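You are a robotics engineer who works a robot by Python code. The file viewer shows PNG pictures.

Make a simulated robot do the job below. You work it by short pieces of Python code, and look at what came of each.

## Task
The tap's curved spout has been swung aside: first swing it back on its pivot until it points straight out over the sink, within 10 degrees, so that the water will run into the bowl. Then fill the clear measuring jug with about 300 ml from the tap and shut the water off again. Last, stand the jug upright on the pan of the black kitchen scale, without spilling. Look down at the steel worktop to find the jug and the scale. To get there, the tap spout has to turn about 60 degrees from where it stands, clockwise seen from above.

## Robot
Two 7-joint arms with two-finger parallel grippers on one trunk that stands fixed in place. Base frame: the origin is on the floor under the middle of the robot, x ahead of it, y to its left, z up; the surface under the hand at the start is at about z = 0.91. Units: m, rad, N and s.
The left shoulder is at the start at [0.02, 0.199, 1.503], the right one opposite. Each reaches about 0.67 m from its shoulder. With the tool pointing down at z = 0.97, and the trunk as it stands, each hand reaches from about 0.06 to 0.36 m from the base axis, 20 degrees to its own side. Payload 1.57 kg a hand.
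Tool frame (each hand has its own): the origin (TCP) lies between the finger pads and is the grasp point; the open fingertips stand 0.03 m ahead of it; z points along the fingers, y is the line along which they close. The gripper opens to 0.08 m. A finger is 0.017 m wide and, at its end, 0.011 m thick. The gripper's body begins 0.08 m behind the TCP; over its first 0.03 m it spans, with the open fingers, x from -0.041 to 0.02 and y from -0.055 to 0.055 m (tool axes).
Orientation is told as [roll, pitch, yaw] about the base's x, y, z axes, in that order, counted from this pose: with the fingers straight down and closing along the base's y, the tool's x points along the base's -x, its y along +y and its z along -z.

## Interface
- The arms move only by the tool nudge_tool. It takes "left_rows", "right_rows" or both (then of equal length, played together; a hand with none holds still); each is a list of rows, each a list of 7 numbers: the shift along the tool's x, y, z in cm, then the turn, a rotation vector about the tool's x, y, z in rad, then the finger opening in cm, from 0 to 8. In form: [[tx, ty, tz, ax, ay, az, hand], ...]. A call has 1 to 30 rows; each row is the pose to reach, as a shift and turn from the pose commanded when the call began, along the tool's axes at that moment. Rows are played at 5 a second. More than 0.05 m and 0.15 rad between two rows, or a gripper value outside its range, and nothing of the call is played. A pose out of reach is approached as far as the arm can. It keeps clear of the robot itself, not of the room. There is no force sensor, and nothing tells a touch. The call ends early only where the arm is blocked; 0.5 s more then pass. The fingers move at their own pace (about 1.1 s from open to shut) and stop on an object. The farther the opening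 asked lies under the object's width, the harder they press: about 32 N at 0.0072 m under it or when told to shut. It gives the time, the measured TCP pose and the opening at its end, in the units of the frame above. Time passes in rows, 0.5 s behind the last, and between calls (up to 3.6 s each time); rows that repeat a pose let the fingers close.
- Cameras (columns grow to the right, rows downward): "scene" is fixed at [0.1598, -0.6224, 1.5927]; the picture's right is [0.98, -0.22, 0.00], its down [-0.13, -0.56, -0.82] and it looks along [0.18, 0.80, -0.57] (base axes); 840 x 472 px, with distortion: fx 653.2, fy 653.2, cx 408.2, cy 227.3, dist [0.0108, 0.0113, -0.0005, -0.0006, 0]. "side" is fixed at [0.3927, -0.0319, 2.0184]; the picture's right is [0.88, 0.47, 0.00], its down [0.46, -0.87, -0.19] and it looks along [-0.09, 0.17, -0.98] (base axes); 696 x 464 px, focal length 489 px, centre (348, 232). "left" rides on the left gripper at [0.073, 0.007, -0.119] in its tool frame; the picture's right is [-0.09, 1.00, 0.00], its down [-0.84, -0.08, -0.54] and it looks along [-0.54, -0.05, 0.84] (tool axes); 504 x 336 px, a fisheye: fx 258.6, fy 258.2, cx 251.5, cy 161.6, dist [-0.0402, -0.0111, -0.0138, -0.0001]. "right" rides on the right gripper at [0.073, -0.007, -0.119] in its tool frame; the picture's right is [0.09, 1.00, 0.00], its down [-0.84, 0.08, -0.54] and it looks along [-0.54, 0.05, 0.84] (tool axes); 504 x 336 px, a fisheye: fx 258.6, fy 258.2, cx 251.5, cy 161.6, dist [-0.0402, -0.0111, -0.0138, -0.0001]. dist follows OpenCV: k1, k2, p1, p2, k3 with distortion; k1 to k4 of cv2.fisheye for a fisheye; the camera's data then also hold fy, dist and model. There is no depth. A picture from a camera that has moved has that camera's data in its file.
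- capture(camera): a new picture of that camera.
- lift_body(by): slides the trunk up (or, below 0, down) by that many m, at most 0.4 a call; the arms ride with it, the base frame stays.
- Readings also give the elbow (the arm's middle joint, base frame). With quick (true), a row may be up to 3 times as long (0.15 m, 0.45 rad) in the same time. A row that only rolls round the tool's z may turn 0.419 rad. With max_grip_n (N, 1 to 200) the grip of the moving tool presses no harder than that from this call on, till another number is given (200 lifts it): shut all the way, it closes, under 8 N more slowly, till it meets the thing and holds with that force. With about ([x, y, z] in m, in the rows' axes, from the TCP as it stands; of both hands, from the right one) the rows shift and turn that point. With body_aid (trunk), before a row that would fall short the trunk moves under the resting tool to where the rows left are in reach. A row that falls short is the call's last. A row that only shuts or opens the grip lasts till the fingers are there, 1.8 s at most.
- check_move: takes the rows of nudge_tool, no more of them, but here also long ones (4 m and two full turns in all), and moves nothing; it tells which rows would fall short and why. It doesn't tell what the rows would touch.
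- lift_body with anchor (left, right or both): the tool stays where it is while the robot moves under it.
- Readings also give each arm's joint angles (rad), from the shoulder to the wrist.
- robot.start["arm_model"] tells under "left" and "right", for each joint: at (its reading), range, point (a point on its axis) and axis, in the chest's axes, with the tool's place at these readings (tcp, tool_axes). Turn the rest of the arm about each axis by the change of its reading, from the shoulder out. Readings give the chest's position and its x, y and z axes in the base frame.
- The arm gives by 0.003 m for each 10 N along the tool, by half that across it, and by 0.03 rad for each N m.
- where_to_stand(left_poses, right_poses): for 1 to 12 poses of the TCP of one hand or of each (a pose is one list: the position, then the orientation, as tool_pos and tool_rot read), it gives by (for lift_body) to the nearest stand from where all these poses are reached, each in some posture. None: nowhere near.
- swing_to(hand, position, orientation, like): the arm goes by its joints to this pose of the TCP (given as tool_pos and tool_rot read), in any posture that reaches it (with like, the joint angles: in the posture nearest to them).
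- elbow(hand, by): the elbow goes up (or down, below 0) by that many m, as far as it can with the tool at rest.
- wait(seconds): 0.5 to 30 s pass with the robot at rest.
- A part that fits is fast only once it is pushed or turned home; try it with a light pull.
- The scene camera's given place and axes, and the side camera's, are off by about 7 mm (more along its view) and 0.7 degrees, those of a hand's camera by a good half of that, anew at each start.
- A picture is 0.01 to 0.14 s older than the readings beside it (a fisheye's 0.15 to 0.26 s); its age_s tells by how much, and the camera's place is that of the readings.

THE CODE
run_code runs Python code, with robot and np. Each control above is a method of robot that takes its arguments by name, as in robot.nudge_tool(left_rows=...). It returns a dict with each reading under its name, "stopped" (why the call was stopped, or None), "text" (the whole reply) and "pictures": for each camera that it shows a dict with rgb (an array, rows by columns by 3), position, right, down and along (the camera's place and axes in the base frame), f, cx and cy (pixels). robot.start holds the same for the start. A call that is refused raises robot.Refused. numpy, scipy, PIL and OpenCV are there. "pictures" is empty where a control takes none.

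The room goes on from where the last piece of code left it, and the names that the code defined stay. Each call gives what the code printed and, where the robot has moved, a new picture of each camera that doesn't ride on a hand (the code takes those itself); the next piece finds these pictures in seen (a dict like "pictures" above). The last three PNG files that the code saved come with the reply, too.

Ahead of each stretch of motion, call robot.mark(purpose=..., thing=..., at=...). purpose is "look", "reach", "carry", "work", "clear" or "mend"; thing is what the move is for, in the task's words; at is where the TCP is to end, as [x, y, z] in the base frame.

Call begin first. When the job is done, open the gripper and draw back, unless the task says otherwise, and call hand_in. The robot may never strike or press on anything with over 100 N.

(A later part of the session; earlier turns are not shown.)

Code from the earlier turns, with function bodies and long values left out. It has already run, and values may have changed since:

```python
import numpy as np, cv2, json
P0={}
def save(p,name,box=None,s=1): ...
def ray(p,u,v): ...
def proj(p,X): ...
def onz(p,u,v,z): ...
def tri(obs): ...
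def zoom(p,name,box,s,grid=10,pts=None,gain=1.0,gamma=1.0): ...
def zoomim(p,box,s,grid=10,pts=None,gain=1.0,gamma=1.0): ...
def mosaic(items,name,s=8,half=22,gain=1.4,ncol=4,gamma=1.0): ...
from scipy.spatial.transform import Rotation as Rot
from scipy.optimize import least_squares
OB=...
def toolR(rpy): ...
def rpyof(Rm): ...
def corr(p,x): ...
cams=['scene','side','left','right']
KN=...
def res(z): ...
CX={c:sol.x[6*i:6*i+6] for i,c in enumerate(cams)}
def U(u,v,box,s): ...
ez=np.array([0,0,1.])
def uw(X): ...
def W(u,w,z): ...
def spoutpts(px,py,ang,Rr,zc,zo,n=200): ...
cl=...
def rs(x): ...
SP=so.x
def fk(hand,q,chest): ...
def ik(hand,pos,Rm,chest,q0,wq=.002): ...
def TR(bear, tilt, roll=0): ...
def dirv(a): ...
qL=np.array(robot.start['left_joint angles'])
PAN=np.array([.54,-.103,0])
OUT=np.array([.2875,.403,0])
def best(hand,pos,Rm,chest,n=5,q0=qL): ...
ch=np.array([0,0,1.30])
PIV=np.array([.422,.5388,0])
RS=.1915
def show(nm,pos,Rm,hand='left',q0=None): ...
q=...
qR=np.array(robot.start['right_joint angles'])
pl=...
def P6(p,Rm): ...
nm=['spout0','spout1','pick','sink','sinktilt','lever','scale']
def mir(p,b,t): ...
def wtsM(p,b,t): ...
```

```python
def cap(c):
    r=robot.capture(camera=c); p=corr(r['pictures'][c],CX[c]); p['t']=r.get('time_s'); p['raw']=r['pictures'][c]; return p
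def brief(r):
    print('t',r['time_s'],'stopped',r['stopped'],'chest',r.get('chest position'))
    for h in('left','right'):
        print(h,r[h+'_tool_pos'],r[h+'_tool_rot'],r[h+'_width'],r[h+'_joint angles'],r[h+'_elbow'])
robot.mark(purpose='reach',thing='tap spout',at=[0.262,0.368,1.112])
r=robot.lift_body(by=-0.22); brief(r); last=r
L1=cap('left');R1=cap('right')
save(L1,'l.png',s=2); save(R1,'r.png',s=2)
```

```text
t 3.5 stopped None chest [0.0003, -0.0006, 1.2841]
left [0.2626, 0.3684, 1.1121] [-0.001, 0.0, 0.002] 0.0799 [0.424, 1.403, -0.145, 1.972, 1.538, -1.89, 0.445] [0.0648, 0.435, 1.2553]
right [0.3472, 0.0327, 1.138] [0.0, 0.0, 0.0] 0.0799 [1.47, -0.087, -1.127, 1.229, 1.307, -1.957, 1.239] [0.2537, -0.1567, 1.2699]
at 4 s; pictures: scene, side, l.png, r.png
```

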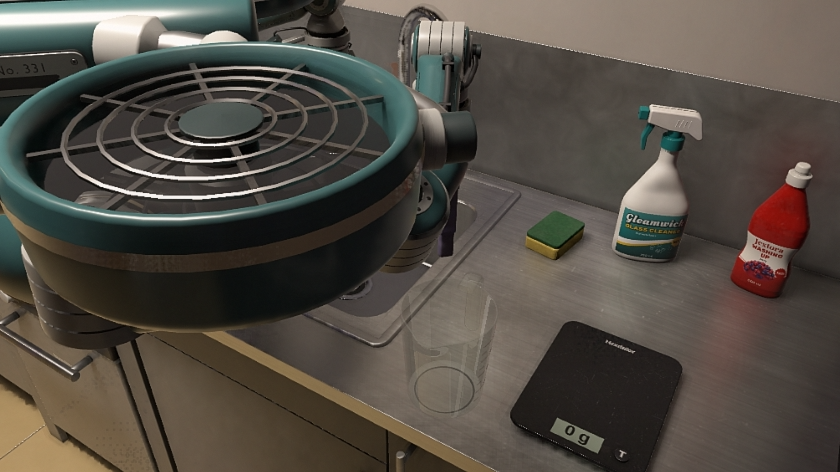

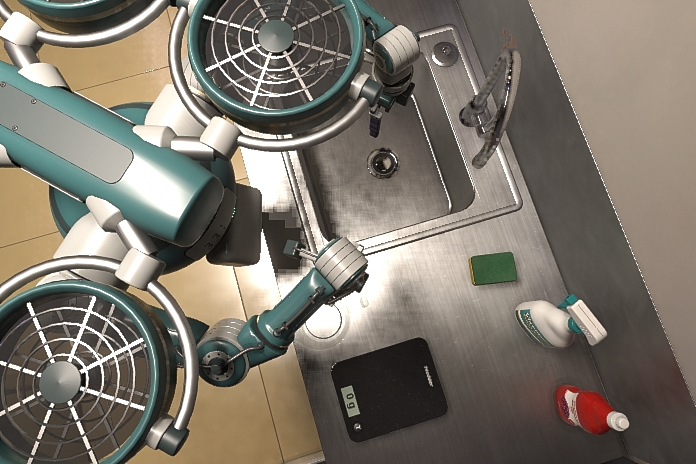

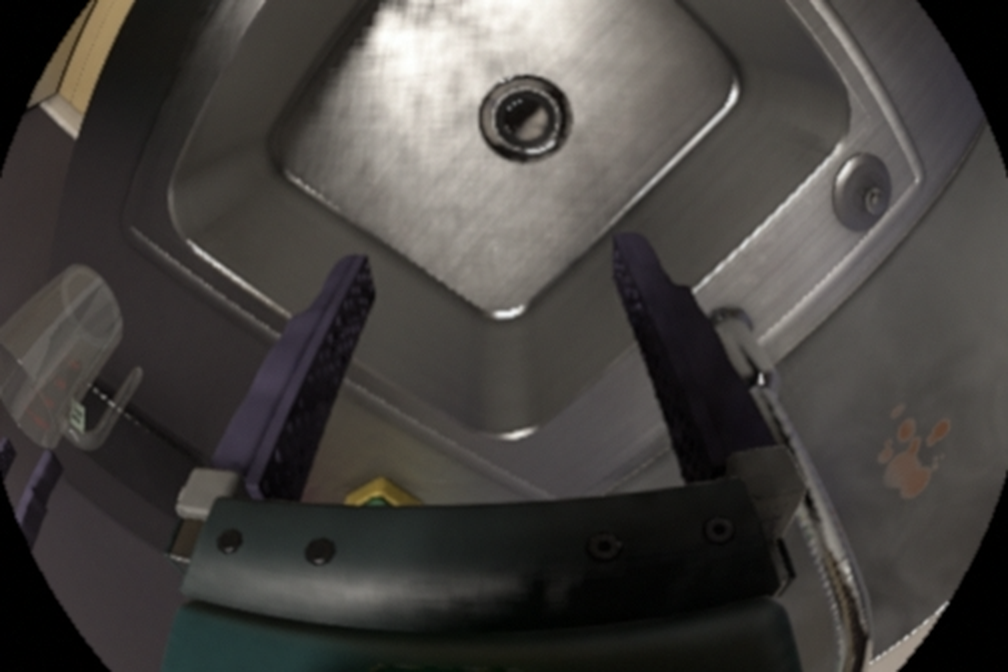

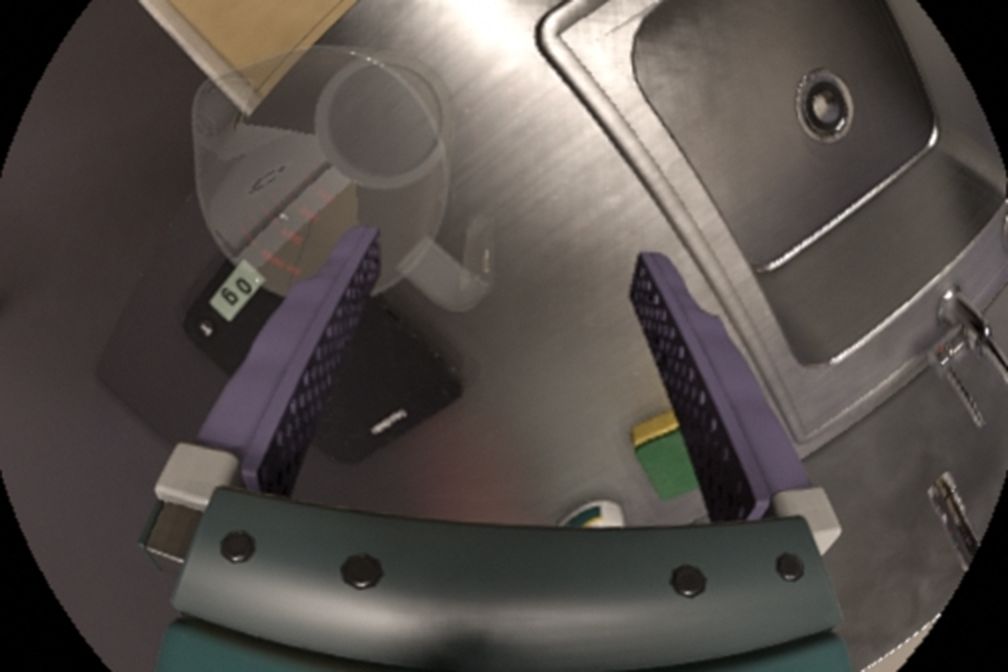

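```python
zoom(R1,'a.png',(85,10,260,170),7,gain=1.6)
zoom(L1,'b.png',(0,120,90,235),9,gain=1.8)
zoom(R1,'c.png',(440,120,504,300),7,gain=1.6)
```

```text
at 4 s; pictures: a.png, b.png, c.png
```

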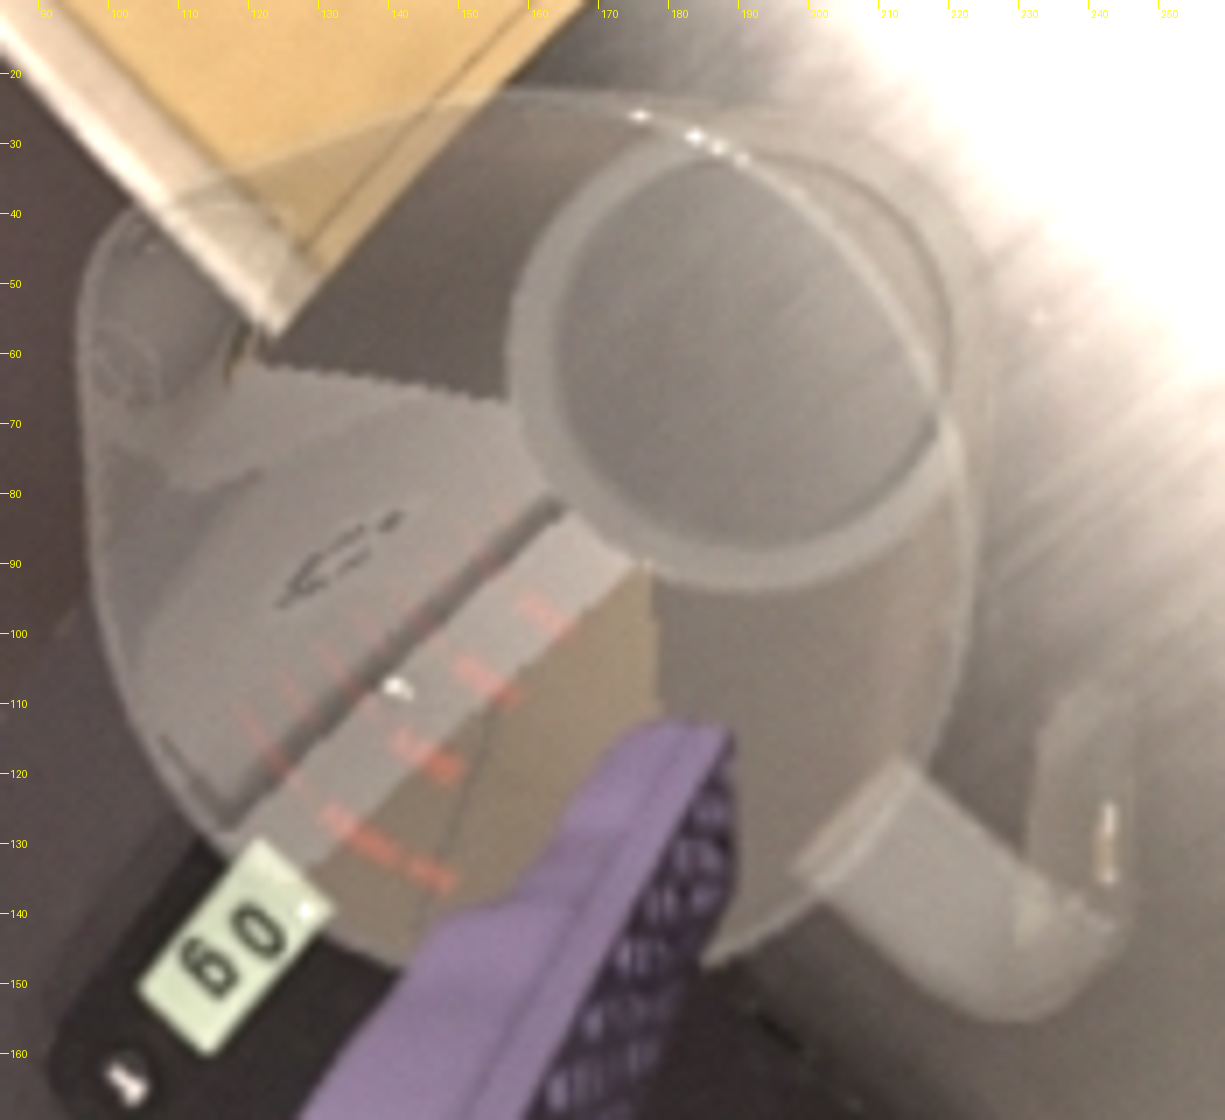

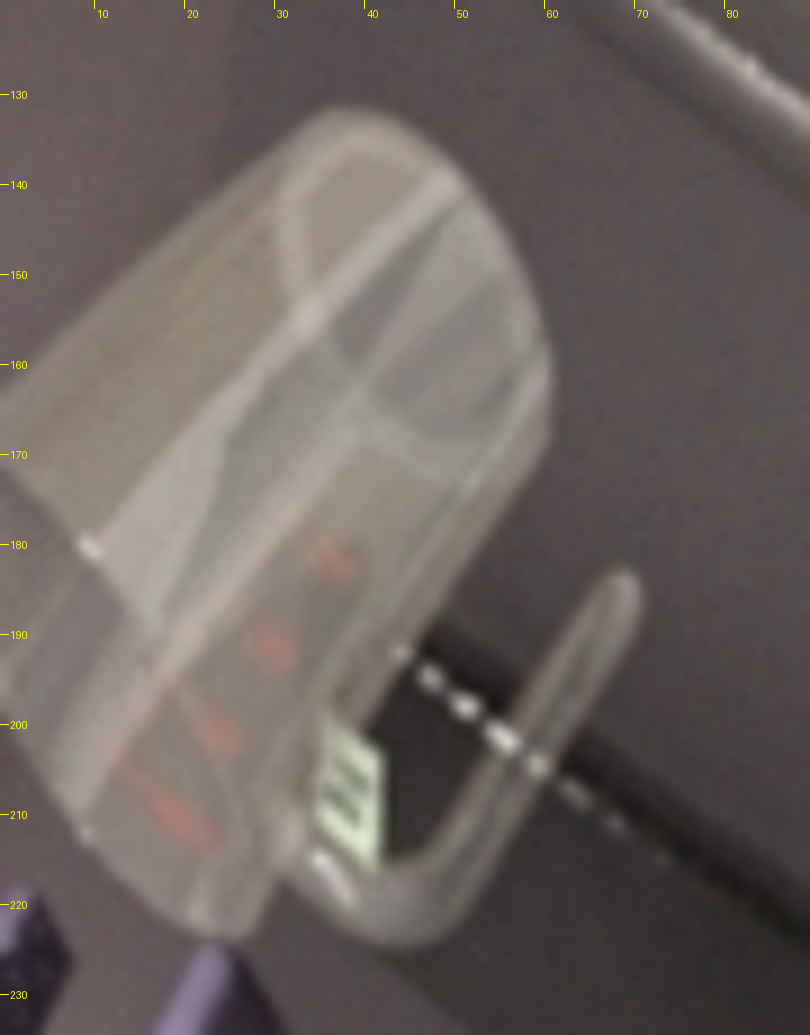

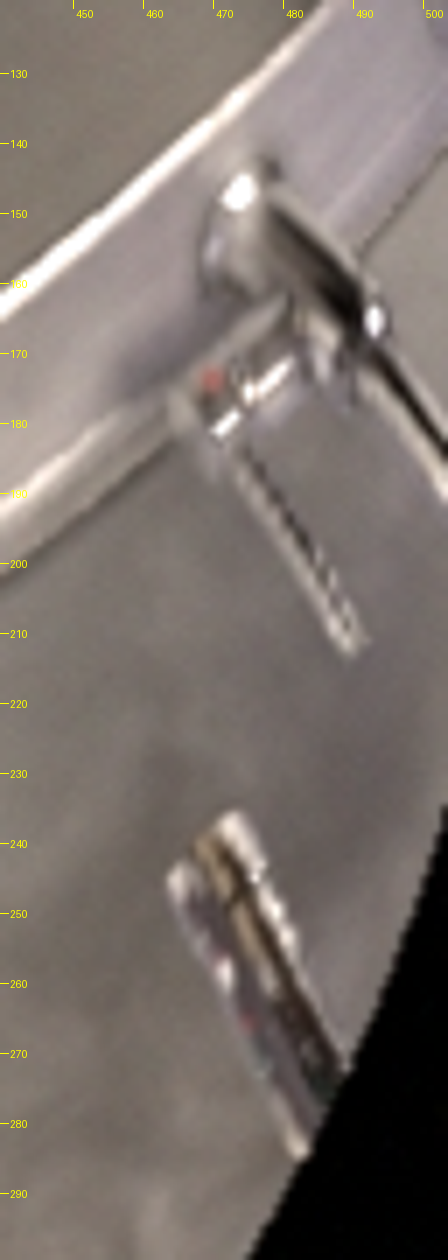

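```python
mosaic([(L1,262,59),(L1,436,99),(L1,460,222),(L1,38,207),(R1,412,52),(R1,194,211),(R1,116,148),(R1,330,228)],'a.png',gain=1.6)
```

```text
at 4 s; pictures: a.png
```

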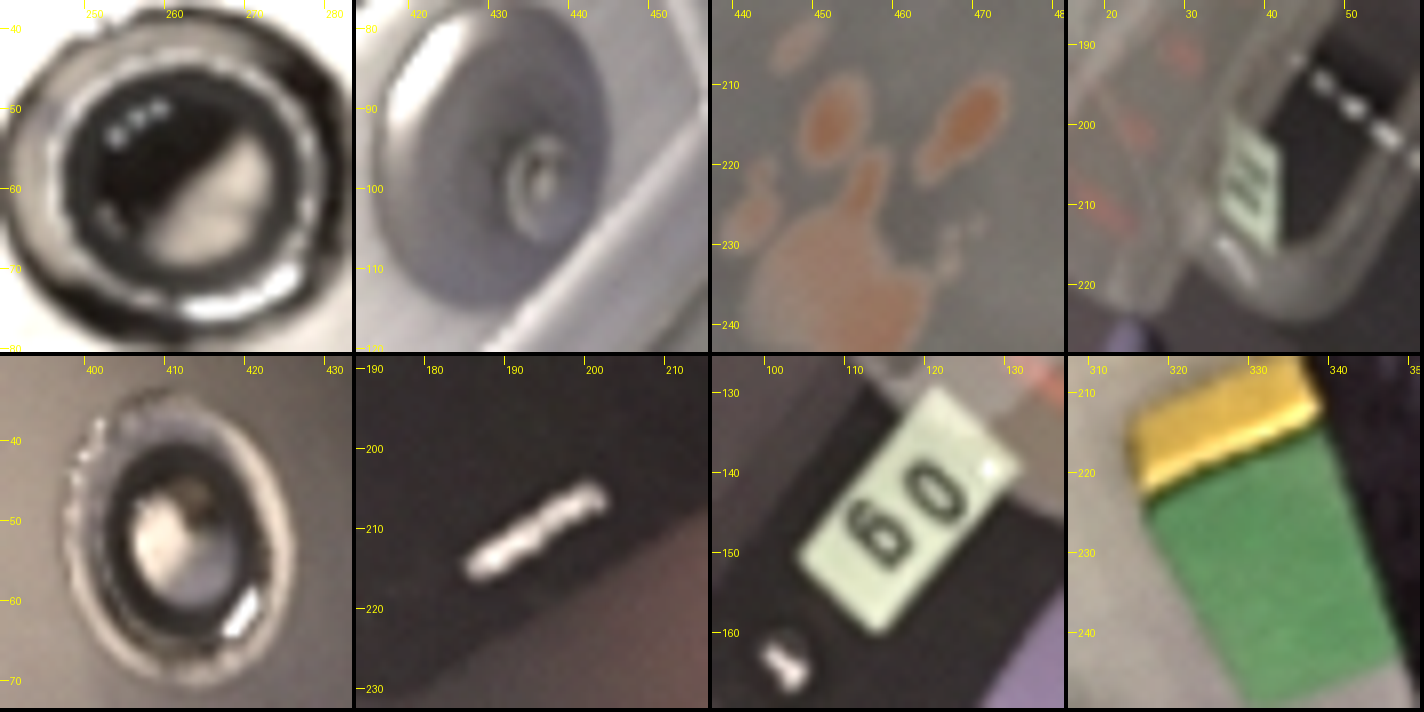

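```python
VW={c:(c,P0[c]) for c in cams}; VW['L1']=('left',L1['raw']); VW['R1']=('right',R1['raw'])
OB['drain'].update(L1=(262.3,58.7),R1=(412,52.6)); OB['plug'].update(L1=(436.3,99.8)); OB['stain'].update(L1=(469.8,214.5)); OB['stain2'].update(L1=(452.3,215))
OB['logo'].update(R1=(194,210.5)); OB['T'].update(R1=(102.8,164.6)); OB['d1'].update(R1=(132.5,139.2)); OB['d2'].update(R1=(114.3,160.4),L1=(41.3,217));OB['d3'].update(R1=(103.8,150.6));OB['d4'].update(R1=(121.3,128.7))
OB['reddot']={'scene':(423.6,156.7),'right':(422,125),'R1':(469.7,173.6)}
OB['m400']={'R1':(162.5,97.3),'L1':(36.7,182),'left':(82.8,132.5)}
OB['m600']={'R1':(154,107),'L1':(29.7,191.5),'left':(76.8,138.2)}
OB['m800']={'R1':(146,118),'L1':(24,201),'left':(71.5,144.7)}
OB['levtip']={'scene':(432.3,106),'right':(442.3,152.5),'R1':(490.3,212.3)}
def BA():
    global CX,LM,V
    names=list(OB)
    X0=np.array([tri([(corr(VW[v][1],CX[VW[v][0]]),*uv) for v,uv in OB[k].items()])[0] for k in names])
    def res(z):
        C={v:corr(p,z[6*cams.index(c):6*cams.index(c)+6]) for v,(c,p) in VW.items()}
        X=z[24:].reshape(-1,3); r=[]
        for i,c in enumerate(cams):
            k=1 if i<2 else .55
            r+=list(z[6*i:6*i+3]/(k*np.array([.004,.004,.007])))+list(z[6*i+3:6*i+6]/(k*.008))
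        for j,k in enumerate(names):
            for v,uv in OB[k].items(): r+=list((proj(C[v],X[j])[0]-uv)/.6)
        for c,Xk,uv,sg in KN: r+=list((proj(C[c],Xk)[0]-uv)/sg)
        return np.array(r)
    sol=least_squares(res,np.r_[np.concatenate([CX[c] for c in cams]),X0.ravel()],x_scale=.01,loss='soft_l1',f_scale=1.5)
    CX={c:sol.x[6*i:6*i+6] for i,c in enumerate(cams)}
    LM=dict(zip(names,sol.x[24:].reshape(-1,3)))
    V={v:corr(p,CX[c]) for v,(c,p) in VW.items()}
    print(CX,sol.cost,np.abs(sol.fun).max())
    for k in names: print(k,LM[k],uw(LM[k]))
BA()
S,D,L,R,L1c,R1c=[V[k] for k in['scene','side','left','right','L1','R1']]
def circ(c,r,n=360): 
    t=np.linspace(0,2*np.pi,n); return np.array(c)+r*np.stack([np.cos(t),np.sin(t),0*t],1)
def curve_res(p,P,uvs):
    q=proj(p,P); out=[]
    for uv in uvs:
        i=np.argmin(np.linalg.norm(q-uv,axis=1)); i=min(max(i,1),len(q)-2); t=q[i+1]-q[i-1]; t/=np.linalg.norm(t)+1e-9
        e=np.array(uv)-q[i]; out.append(e[0]*t[1]-e[1]*t[0])
    return out
def fitcirc(obs,x0):
    s=least_squares(lambda x:np.concatenate([curve_res(p,circ(x[:3],x[3]),u) for p,u in obs]),x0,x_scale=.01,diff_step=1e-4); print(s.x,np.round(s.fun,1)); return s.x
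def Z(box,s,l): return [U(u,v,box,s) for u,v in l]
bS=(385,255);bD=(280,270);bR=(125,5);bR1=(85,10)
print('foot ring'); ring=fitcirc([(S,Z(bS,6,[(178,803),(535,820),(352,670),(362,946)])),(D,Z(bD,6,[(153,300),(369,300),(262,191),(260,411)])),(R,Z(bR,6,[(648,228),(545,122),(425,230),(530,336)])),(R1c,Z(bR1,7,[(555,355),(950,335),(750,548),(860,178)]))],[.343,-.049,.907,.041])
print('floor edge'); flo=fitcirc([(S,Z(bS,6,[(144,790),(350,630),(565,770)])),(R,Z(bR,6,[(402,230),(535,358),(545,101)])),(R1c,Z(bR1,7,[(505,350),(745,594),(590,175)]))],[.343,-.049,.912,.048])
print('rim'); rim=fitcirc([(S,Z(bS,6,[(94,320),(672,340),(380,142),(590,490),(200,185)])),(R,Z(bR,6,[(254,280),(465,491),(310,420),(590,452)])),(R1c,Z(bR1,7,[(100,650),(200,820),(978,560),(925,760),(800,200),(640,112),(760,930)])),(D,Z(bD,6,[(230,483),(421,300),(370,430)]))],[.343,-.049,1.05,.059])
```

```text
{'scene': array([-0.004 , -0.0024, -0.0047, -0.0026,  0.009 ,  0.0032]), 'side': array([ 0.0003, -0.0007, -0.0019, -0.0083,  0.0012, -0.0068]), 'left': array([ 0.0035,  0.0001, -0.0039,  0.0006,  0.0064, -0.0034]), 'right': array([-0.0011,  0.0015,  0.005 ,  0.0041,  0.0001, -0.0029])} 23.592832696304143 2.4783582011726444
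drain [0.2761 0.3943 0.7343] [-0.0836  0.4741  0.7343]
plug [0.2961 0.6571 0.9286] [-0.2552  0.6741  0.9286]
stain [0.4004 0.6603 1.0769] [-0.1838  0.75    1.0769]
stain2 [0.4175 0.6439 1.0544] [-0.1601  0.7505  1.0544]
logo [ 0.6025 -0.0482  0.9219] [0.4601 0.392  0.9219]
T [ 0.5169 -0.2118  0.9255] [0.5153 0.2157 0.9255]
d1 [ 0.4641 -0.1434  0.9232] [0.4296 0.2267 0.9232]
d2 [ 0.5079 -0.1868  0.923 ] [0.4912 0.227  0.923 ]
d3 [ 0.4897 -0.2045  0.9234] [0.4909 0.2017 0.9234]
d4 [ 0.446  -0.1606  0.9243] [0.4289 0.2018 0.9243]
sponge [0.6239 0.2281 0.9345] [0.2799 0.6025 0.9345]
tapbase [0.4213 0.5419 0.9073] [-0.0852  0.6811  0.9073]
reddot [0.4511 0.4862 0.9591] [-0.0248  0.6628  0.9591]
m400 [ 0.3871 -0.0809  0.9429] [0.3309 0.2165 0.9429]
m600 [ 0.3885 -0.0819  0.974 ] [0.3326 0.2168 0.974 ]
m800 [ 0.3907 -0.0817  1.0024] [0.334  0.2185 1.0024]
levtip [0.4707 0.4984 1.0609] [-0.0196  0.6852  1.0609]
foot ring
[ 0.3428 -0.0512  0.9051  0.0406] [ 0.   0.2  0.3  0.2  0.1  0.1  0.2 -0.1 -0.  -0.2 -0.3 -0.4  0.4  0.3 -0.4 -0.5]
floor edge
[ 0.3429 -0.0515  0.91    0.0486] [ 0.1  0.1  0.7  0.  -0.2 -0.3 -0.1 -0.6  0.1]
rim
[ 0.3434 -0.0517  1.05    0.0596] [-0.1  0.6 -0.1 -0.3  0.5 -0.2 -0.6  0.3 -0.7 -1.2  0.3 -1.2 -0.1  0.4  0.4  0.7  0.7  0.5  0.2]
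at 4 s; pictures: none, as the robot has not moved
```

```python
CC=dict(S=S,D=D,R=R,L=L,R1=R1c); cl['R1']=[(470.5,245),(476,259),(483,274)]
so=least_squares(rs,SP,x_scale=.01,diff_step=1e-4); SP=so.x; print(SP,np.degrees(SP[2]),np.round(so.fun,1))
print('outlet',tri([(S,455.7,113),(D,477.5,162.5),(L,251,194),(R,411.5,159),(R1c,468.8,240.5)]))
from scipy.spatial.transform import Slerp
def pose_of(r,h): return np.array(r[h+'_tool_pos']),toolR(r[h+'_tool_rot'])
CMD={h:pose_of(last,h) for h in('left','right')}; WID={'left':8.,'right':8.}
def bez(*P):
    P=[np.array(p,float) for p in P]
    def f(s):
        Q=P
        while len(Q)>1: Q=[(1-s)*a+s*b for a,b in zip(Q[:-1],Q[1:])]
        return Q[0]
    return f
def sm(s,a=0,b=1): x=np.clip((s-a)/(b-a),0,1); return x*x*(3-2*x)
def sample(f,dmax=.04,amax=.125,n=None,ramp=3):
    # f(s)->(pos,R,width cm); rows with eased speed
    ss=np.linspace(0,1,401); Ps=[f(s) for s in ss]
    c=[0]
    for a,b in zip(Ps[:-1],Ps[1:]):
        c.append(c[-1]+max(np.linalg.norm(b[0]-a[0])/dmax,Rot.from_matrix(a[1].T@b[1]).magnitude()/amax,1e-6))
    c=np.array(c)
    def prof(n): 
        k=np.arange(n); return np.minimum(1,np.minimum((k+1)/(ramp+.5),(n-k)/(ramp+.5)))
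    if n is None:
        n=1
        while prof(n).sum()<c[-1]: n+=1
    v=np.cumsum(prof(n)); v=v/v[-1]*c[-1]
    return [f(float(np.interp(x,c,ss))) for x in v]
def rows_of(h,poses,base=None):
    p0,R0=base or CMD[h]
    return [[float(x) for x in np.r_[100*R0.T@(p-p0),Rot.from_matrix(R0.T@Rm).as_rotvec(),w]] for p,Rm,w in poses]
def chk(left=None,right=None):
    kw={}
    if left: kw['left_rows']=rows_of('left',left)
    if right: kw['right_rows']=rows_of('right',right)
    print(robot.check_move(**kw)['text'])
def go(left=None,right=None,quiet=False,**kw):
    global last
    if left: kw['left_rows']=rows_of('left',left)
    if right: kw['right_rows']=rows_of('right',right)
    r=robot.nudge_tool(**kw); last=r
    for h,ps in(('left',left),('right',right)):
        if ps:
            p,Rm=pose_of(r,h); e=p-ps[-1][0]; a=Rot.from_matrix(Rm@ps[-1][1].T).as_rotvec()
            if not quiet or r['stopped']: print(h,'t',r['time_s'],'pos',p,'err mm',np.round(e*1000,1),'rot err',np.round(a,3),'w',r[h+'_width'],'q',r[h+'_joint angles'],'elb',r[h+'_elbow'])
            CMD[h]=(ps[-1][0],ps[-1][1]) if not r['stopped'] and np.linalg.norm(e)<.012 else (p,Rm)
            WID[h]=ps[-1][2]
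    if r['stopped']: print('STOPPED',r['stopped'],r['text'])
    return r
PIV=np.array([SP[0],SP[1],0]); RS=2*SP[3]; A0=np.degrees(SP[2]); ZG=1.14
G0=PIV+RS*dirv(A0)+ez*ZG; RG0=TR(55,60); pre=G0-.075*RG0[:,2]
pL=CMD['left'][0]; pR=CMD['right'][0]
bl=bez(pL,pL+[.05,-.06,.03],pre-.05*RG0[:,2]+[-.02,0,-.01],pre)
fl=lambda s:(bl(s),TR(55*s,60*s),8-2.5*sm(s))
br=bez(pR,[.40,-.13,1.15],[.33,-.36,1.10],[.19,-.39,1.05])
fr=lambda s:(br(s),TR(-45*s,0),8.)
pl_=sample(fl,n=18); pr_=sample(fr,n=18); print(len(sample(fl)),len(sample(fr)),G0,pre)
chk(pl_,pr_)
```

```text
[ 0.4234  0.5398 -1.3107  0.096   1.1614] -75.10002434897598 [ 0.1  0.4  0.5 -0.9 -0.9 -2.2 -0.4  0.2  1.1  0.1  0.8  1.2  0.4 -0.1 -0.6 -0.5 -0.8 -0.6 -0.4 -0.4 -0.4  0.8  0.7  0.7  0.7  0.6 -0.3 -0.2  1.2  0.1  0.2
 -0.8  0.2 -0.1]
outlet (array([0.4721, 0.3554, 1.1126]), [0.0002, 0.0014, 0.0016, 0.001, 0.0015])
14 16 [0.4727 0.3542 1.14  ] [0.4355 0.301  1.1775]
left hand would fall short: row 2, 3, 4, 5, 6, 7, 8, 9, 10, 11, 12, 13, 14, 15, 16, 17, 18 (row 2: the arm would meet the robot's body; short by 0.006 m and 0.035 rad; another posture of the arm reaches the last pose; with body_aid the robot looks for a place from which the rows are in reach)
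at 4 s; pictures: scene, side
```

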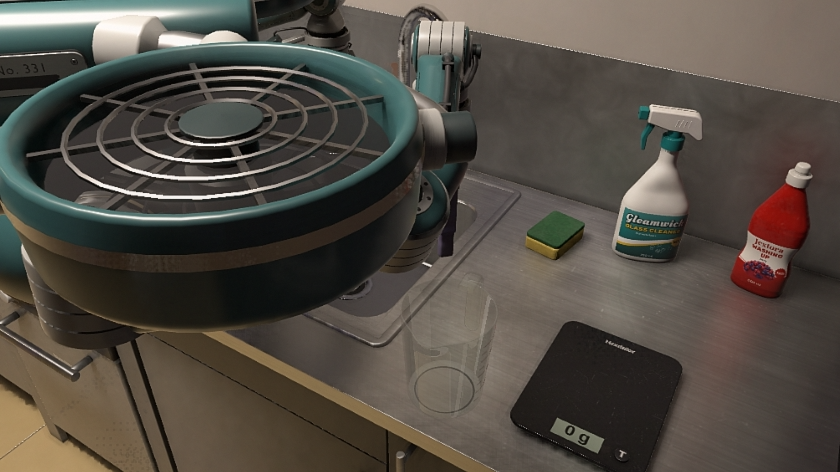

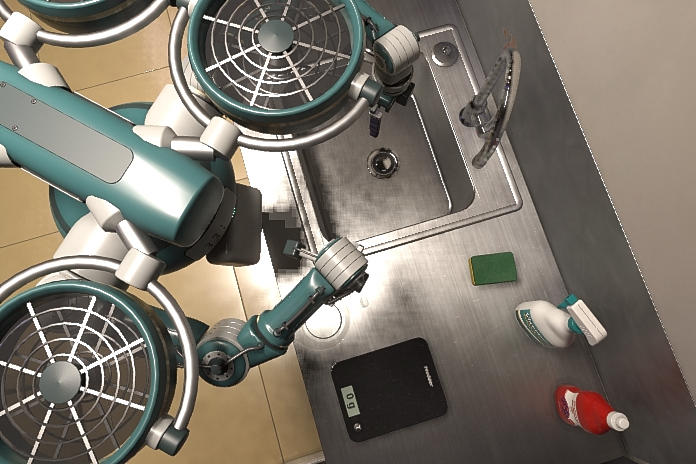

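```python
def swing(b0,t,z=ZG,dang=-60,w=2.):
    return lambda s:(PIV+RS*dirv(A0+dang*s)+ez*z,TR(b0+dang*s,t),w)
for b0,t in((55,60),(45,60),(45,70),(55,70)):
    RG0=TR(b0,t); pre=G0-.07*RG0[:,2]
    bl=bez(pL,pL+[.08,-.02,-.04],pre-.04*RG0[:,2]+[0,0,-.04],pre)
    fl=lambda s:(bl(s),TR(b0*s,t*s),8-2.5*sm(s))
    a=sample(fl,n=16); sw=sample(swing(b0,t),n=10)
    left=a+[(G0,RG0,5.5)]+sw
    right=sample(fr,n=16); right=right+[right[-1]]*11
    print(b0,t,end=': '); chk(left,right)
```

```text
55 60: every row is in reach
45 60: every row is in reach
45 70: every row is in reach
55 70: left hand would fall short: row 23, 24 (row 23: joint 4 at its end (1 is at the shoulder); short by 0.014 m and 0.07 rad; another posture of the arm reaches the last pose; with body_aid the robot looks for a place from which the rows are in reach)
at 4 s; pictures: scene, side
```

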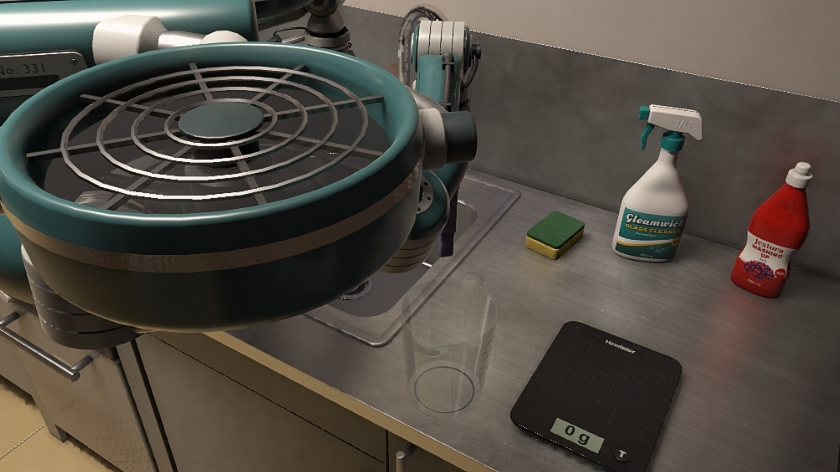

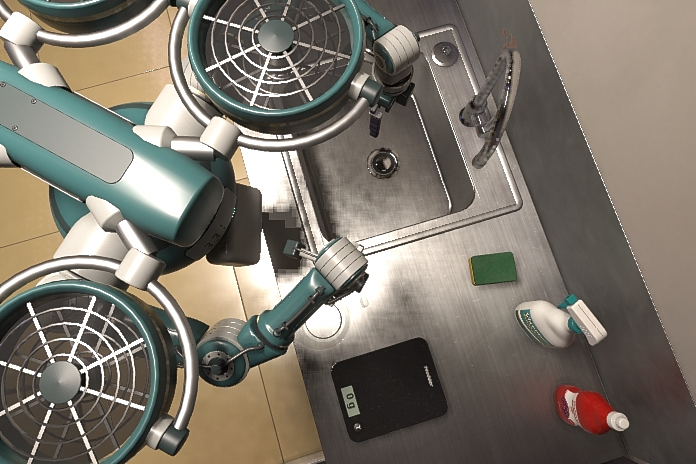

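```python
def handpts(p,Rm,w):
    w=w/200; P=[]
    for s in(-1,1):
        for z in np.linspace(-.08,.03,12):
            for x in(-.0085,.0085):
                for y in(w,w+(.011 if z>.0 else .016)): P.append([x,s*y,z])
    for x in np.linspace(-.041,.02,5):
        for y in np.linspace(-.055,.055,9):
            for z in(-.08,-.11): P.append([x,y,z])
    for z in np.linspace(-.12,-.25,7):
        for t in np.linspace(0,2*np.pi,12): P.append([.045*np.cos(t),.045*np.sin(t),z])
    for x in(.055,.095):
        for y in(-.015,.03):
            for z in(-.1,-.145): P.append([x,y,z])
    return p+np.array(P)@Rm.T
from scipy.spatial import cKDTree
def spout_clear(poses,ang):
    T=cKDTree(spoutpts(PIV[0],PIV[1],np.radians(ang),SP[3],SP[4],1.112))
    return np.round([T.query(handpts(*p))[0].min()-.013 for p in poses],3)
b0,t0=45,60
RG0=TR(b0,t0); pre=G0-.07*RG0[:,2]
bl=bez(pL,pL+[.08,-.02,-.04],pre-.04*RG0[:,2]+[0,0,-.04],pre)
fl=lambda s:(bl(s),TR(b0*s,t0*s),8-2.5*sm(s))
a=sample(fl,n=16); b=sample(fr,n=16); c=spout_clear(a,A0); print(c)
assert c.min()>.02
robot.mark(purpose='reach',thing='tap spout',at=[float(x) for x in G0])
r=go(a,b)
L2=cap('left'); zoom(L2,'l.png',(0,0,504,336),2.5,grid=20,gain=1.4,pts=proj(L2,spoutpts(*SP,1.112,n=10)))
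```

```text
[0.135 0.134 0.131 0.125 0.117 0.106 0.091 0.078 0.067 0.059 0.052 0.044 0.037 0.032 0.029 0.028]
left t 7.2 pos [0.4282 0.3105 1.1749] err mm [-1.7 -0.8 -0.1] rot err [-0.002  0.004 -0.002] w 0.0551 q [1.117, 0.833, -1.023, 2.066, 0.267, -2.012, 1.449] elb [0.1846, 0.3589, 1.2161]
right t 7.2 pos [ 0.1872 -0.3894  1.0506] err mm [-2.8  0.6  0.6] rot err [ 0.002  0.001 -0.002] w 0.0799 q [1.34, 1.888, -1.492, 2.203, 1.548, -1.415, 1.108] elb [-0.0302, -0.4329, 1.2959]
at 7 s; pictures: scene, side, l.png
```

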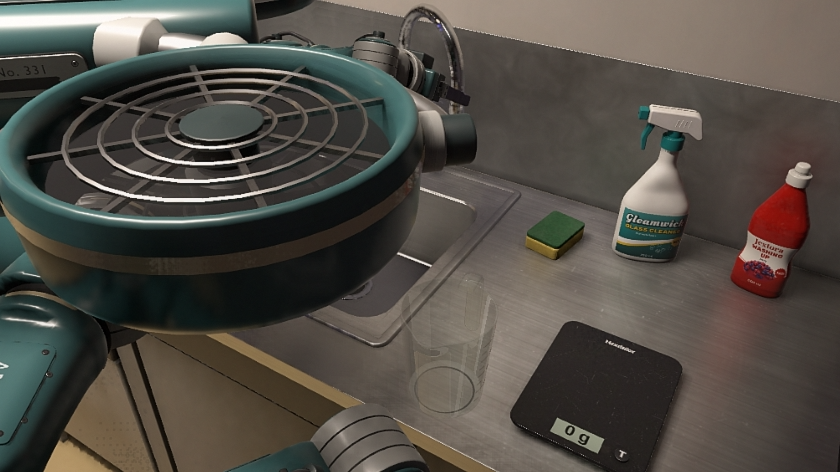

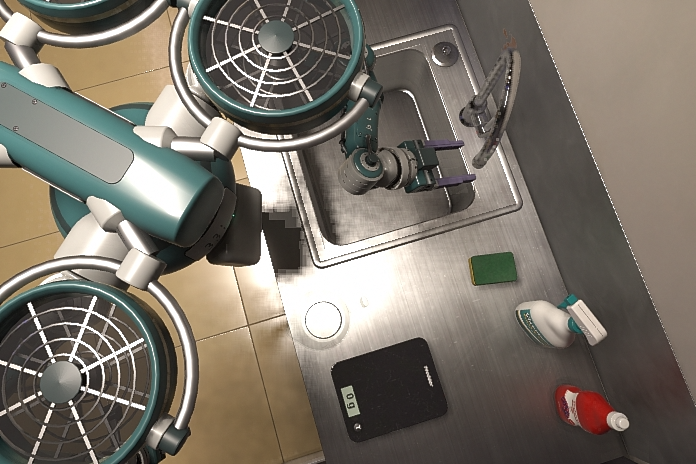

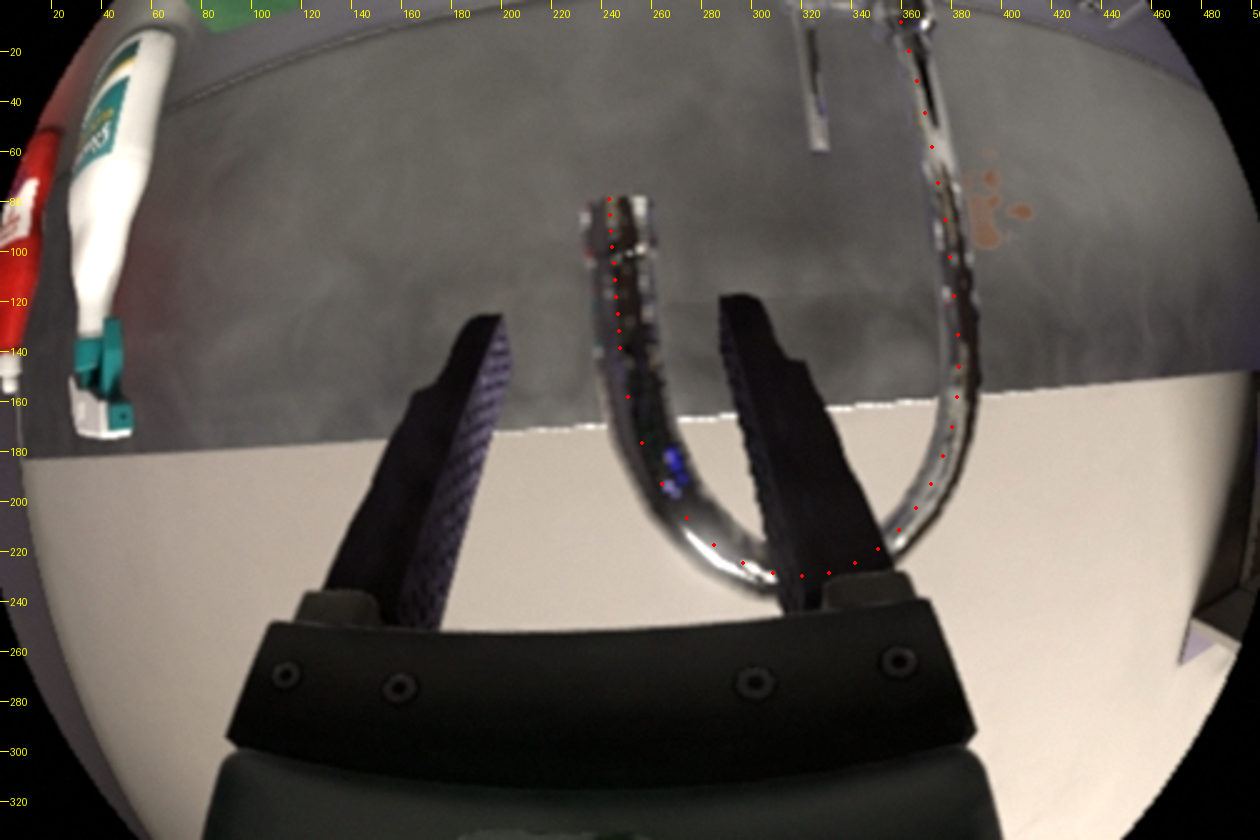

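```python
PIV=np.array([.422,.541,0]); RS=.1918; A0=-75.1
G0=PIV+RS*dirv(A0)+ez*ZG
p0=CMD['left'][0]
a=sample(lambda s:(p0+(G0-p0)*s,RG0,5.5-1.5*s),n=5,ramp=2)+[(G0,RG0,0.)]
sw=sample(swing(b0,t0,dang=-59.9,w=0.),n=16)
chk(a+sw)
r=go(a,max_grip_n=12)
print(r['left_width'])
if not r['stopped'] and .016<r['left_width']<.03:
    robot.mark(purpose='work',thing='tap spout',at=[float(x) for x in sw[-1][0]])
    r=go(sw)
L3=cap('left'); zoom(L3,'l.png',(0,0,504,336),2.5,grid=20,gain=1.4,pts=proj(L3,spoutpts(PIV[0],PIV[1],np.radians(-135),SP[3],SP[4],1.112,n=10)))
```

```text
every row is in reach
left t 12.7 pos [0.4717 0.3551 1.1411] err mm [ 0.4 -0.5  1.1] rot err [-0.002 -0.001 -0.004] w 0.0229 q [1.052, 0.874, -1.025, 1.812, 0.222, -1.696, 1.414] elb [0.1749, 0.3678, 1.2104]
0.0229
left t 17.3 pos [0.2854 0.4024 1.1419] err mm [-1.  -3.   1.9] rot err [-0.001 -0.009 -0.001] w 0.0229 q [-0.688, 0.716, 1.145, 2.126, 1.623, -1.136, -0.518] elb [-0.0764, 0.3755, 1.1496]
at 17 s; pictures: scene, side, l.png
```

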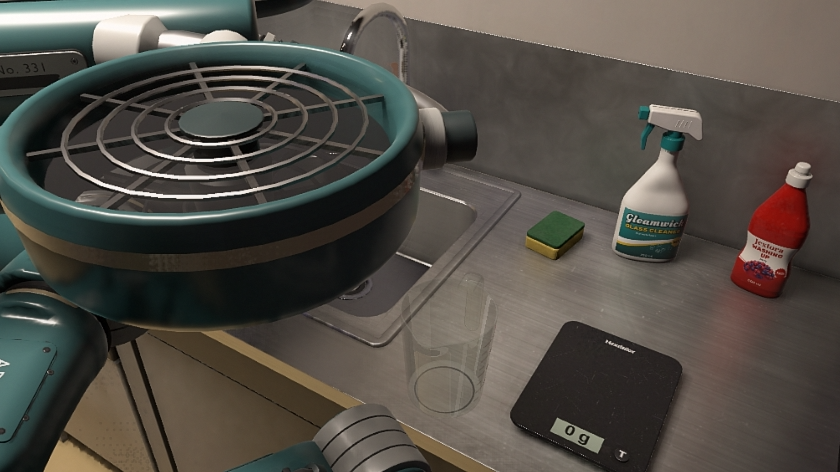

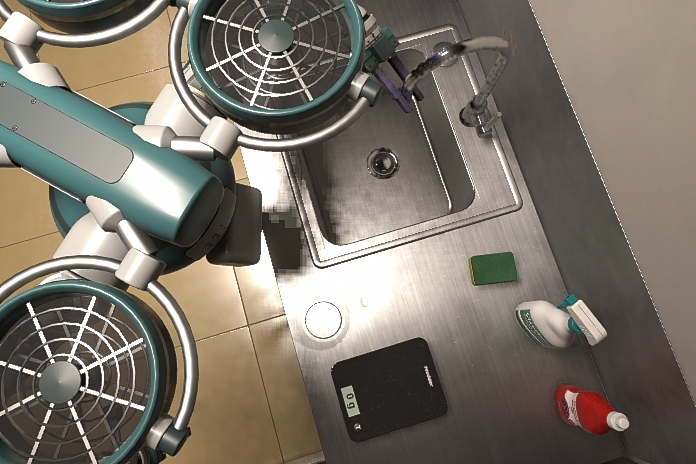

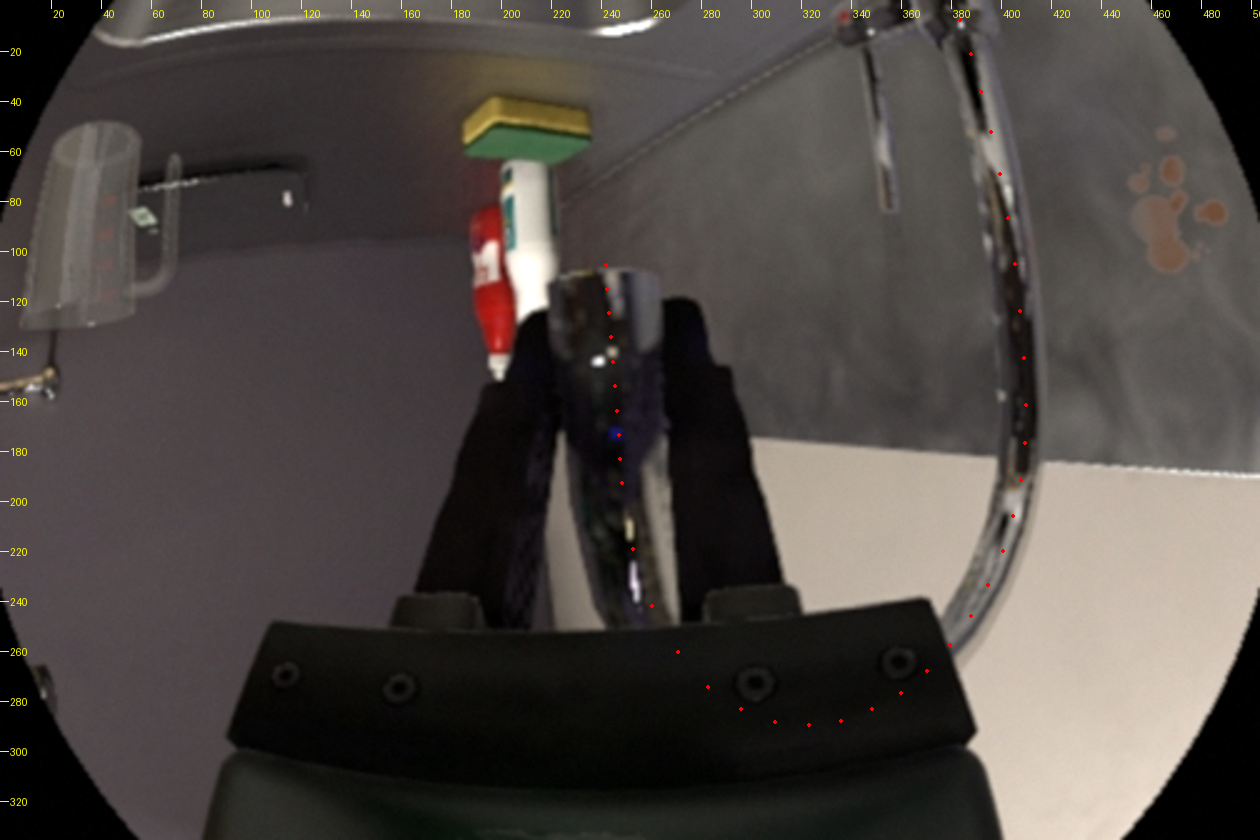

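```python
D3=cap('side')
zoom(D3,'a.png',(380,20,540,160),7,gain=1.3,pts=proj(D3,spoutpts(PIV[0],PIV[1],np.radians(-135),SP[3],SP[4],1.112,n=10)))
mosaic([(L2,325,45),(L2,322,15),(L3,354,68),(L3,345,20),(D3,485,122),(L3,62,100),(L3,65,70),(D3,358,303)],'b.png',gain=1.5)
zoom(L3,'c.png',(0,40,130,140),9,gain=1.8)
```

```text
at 17 s; pictures: a.png, b.png, c.png
```

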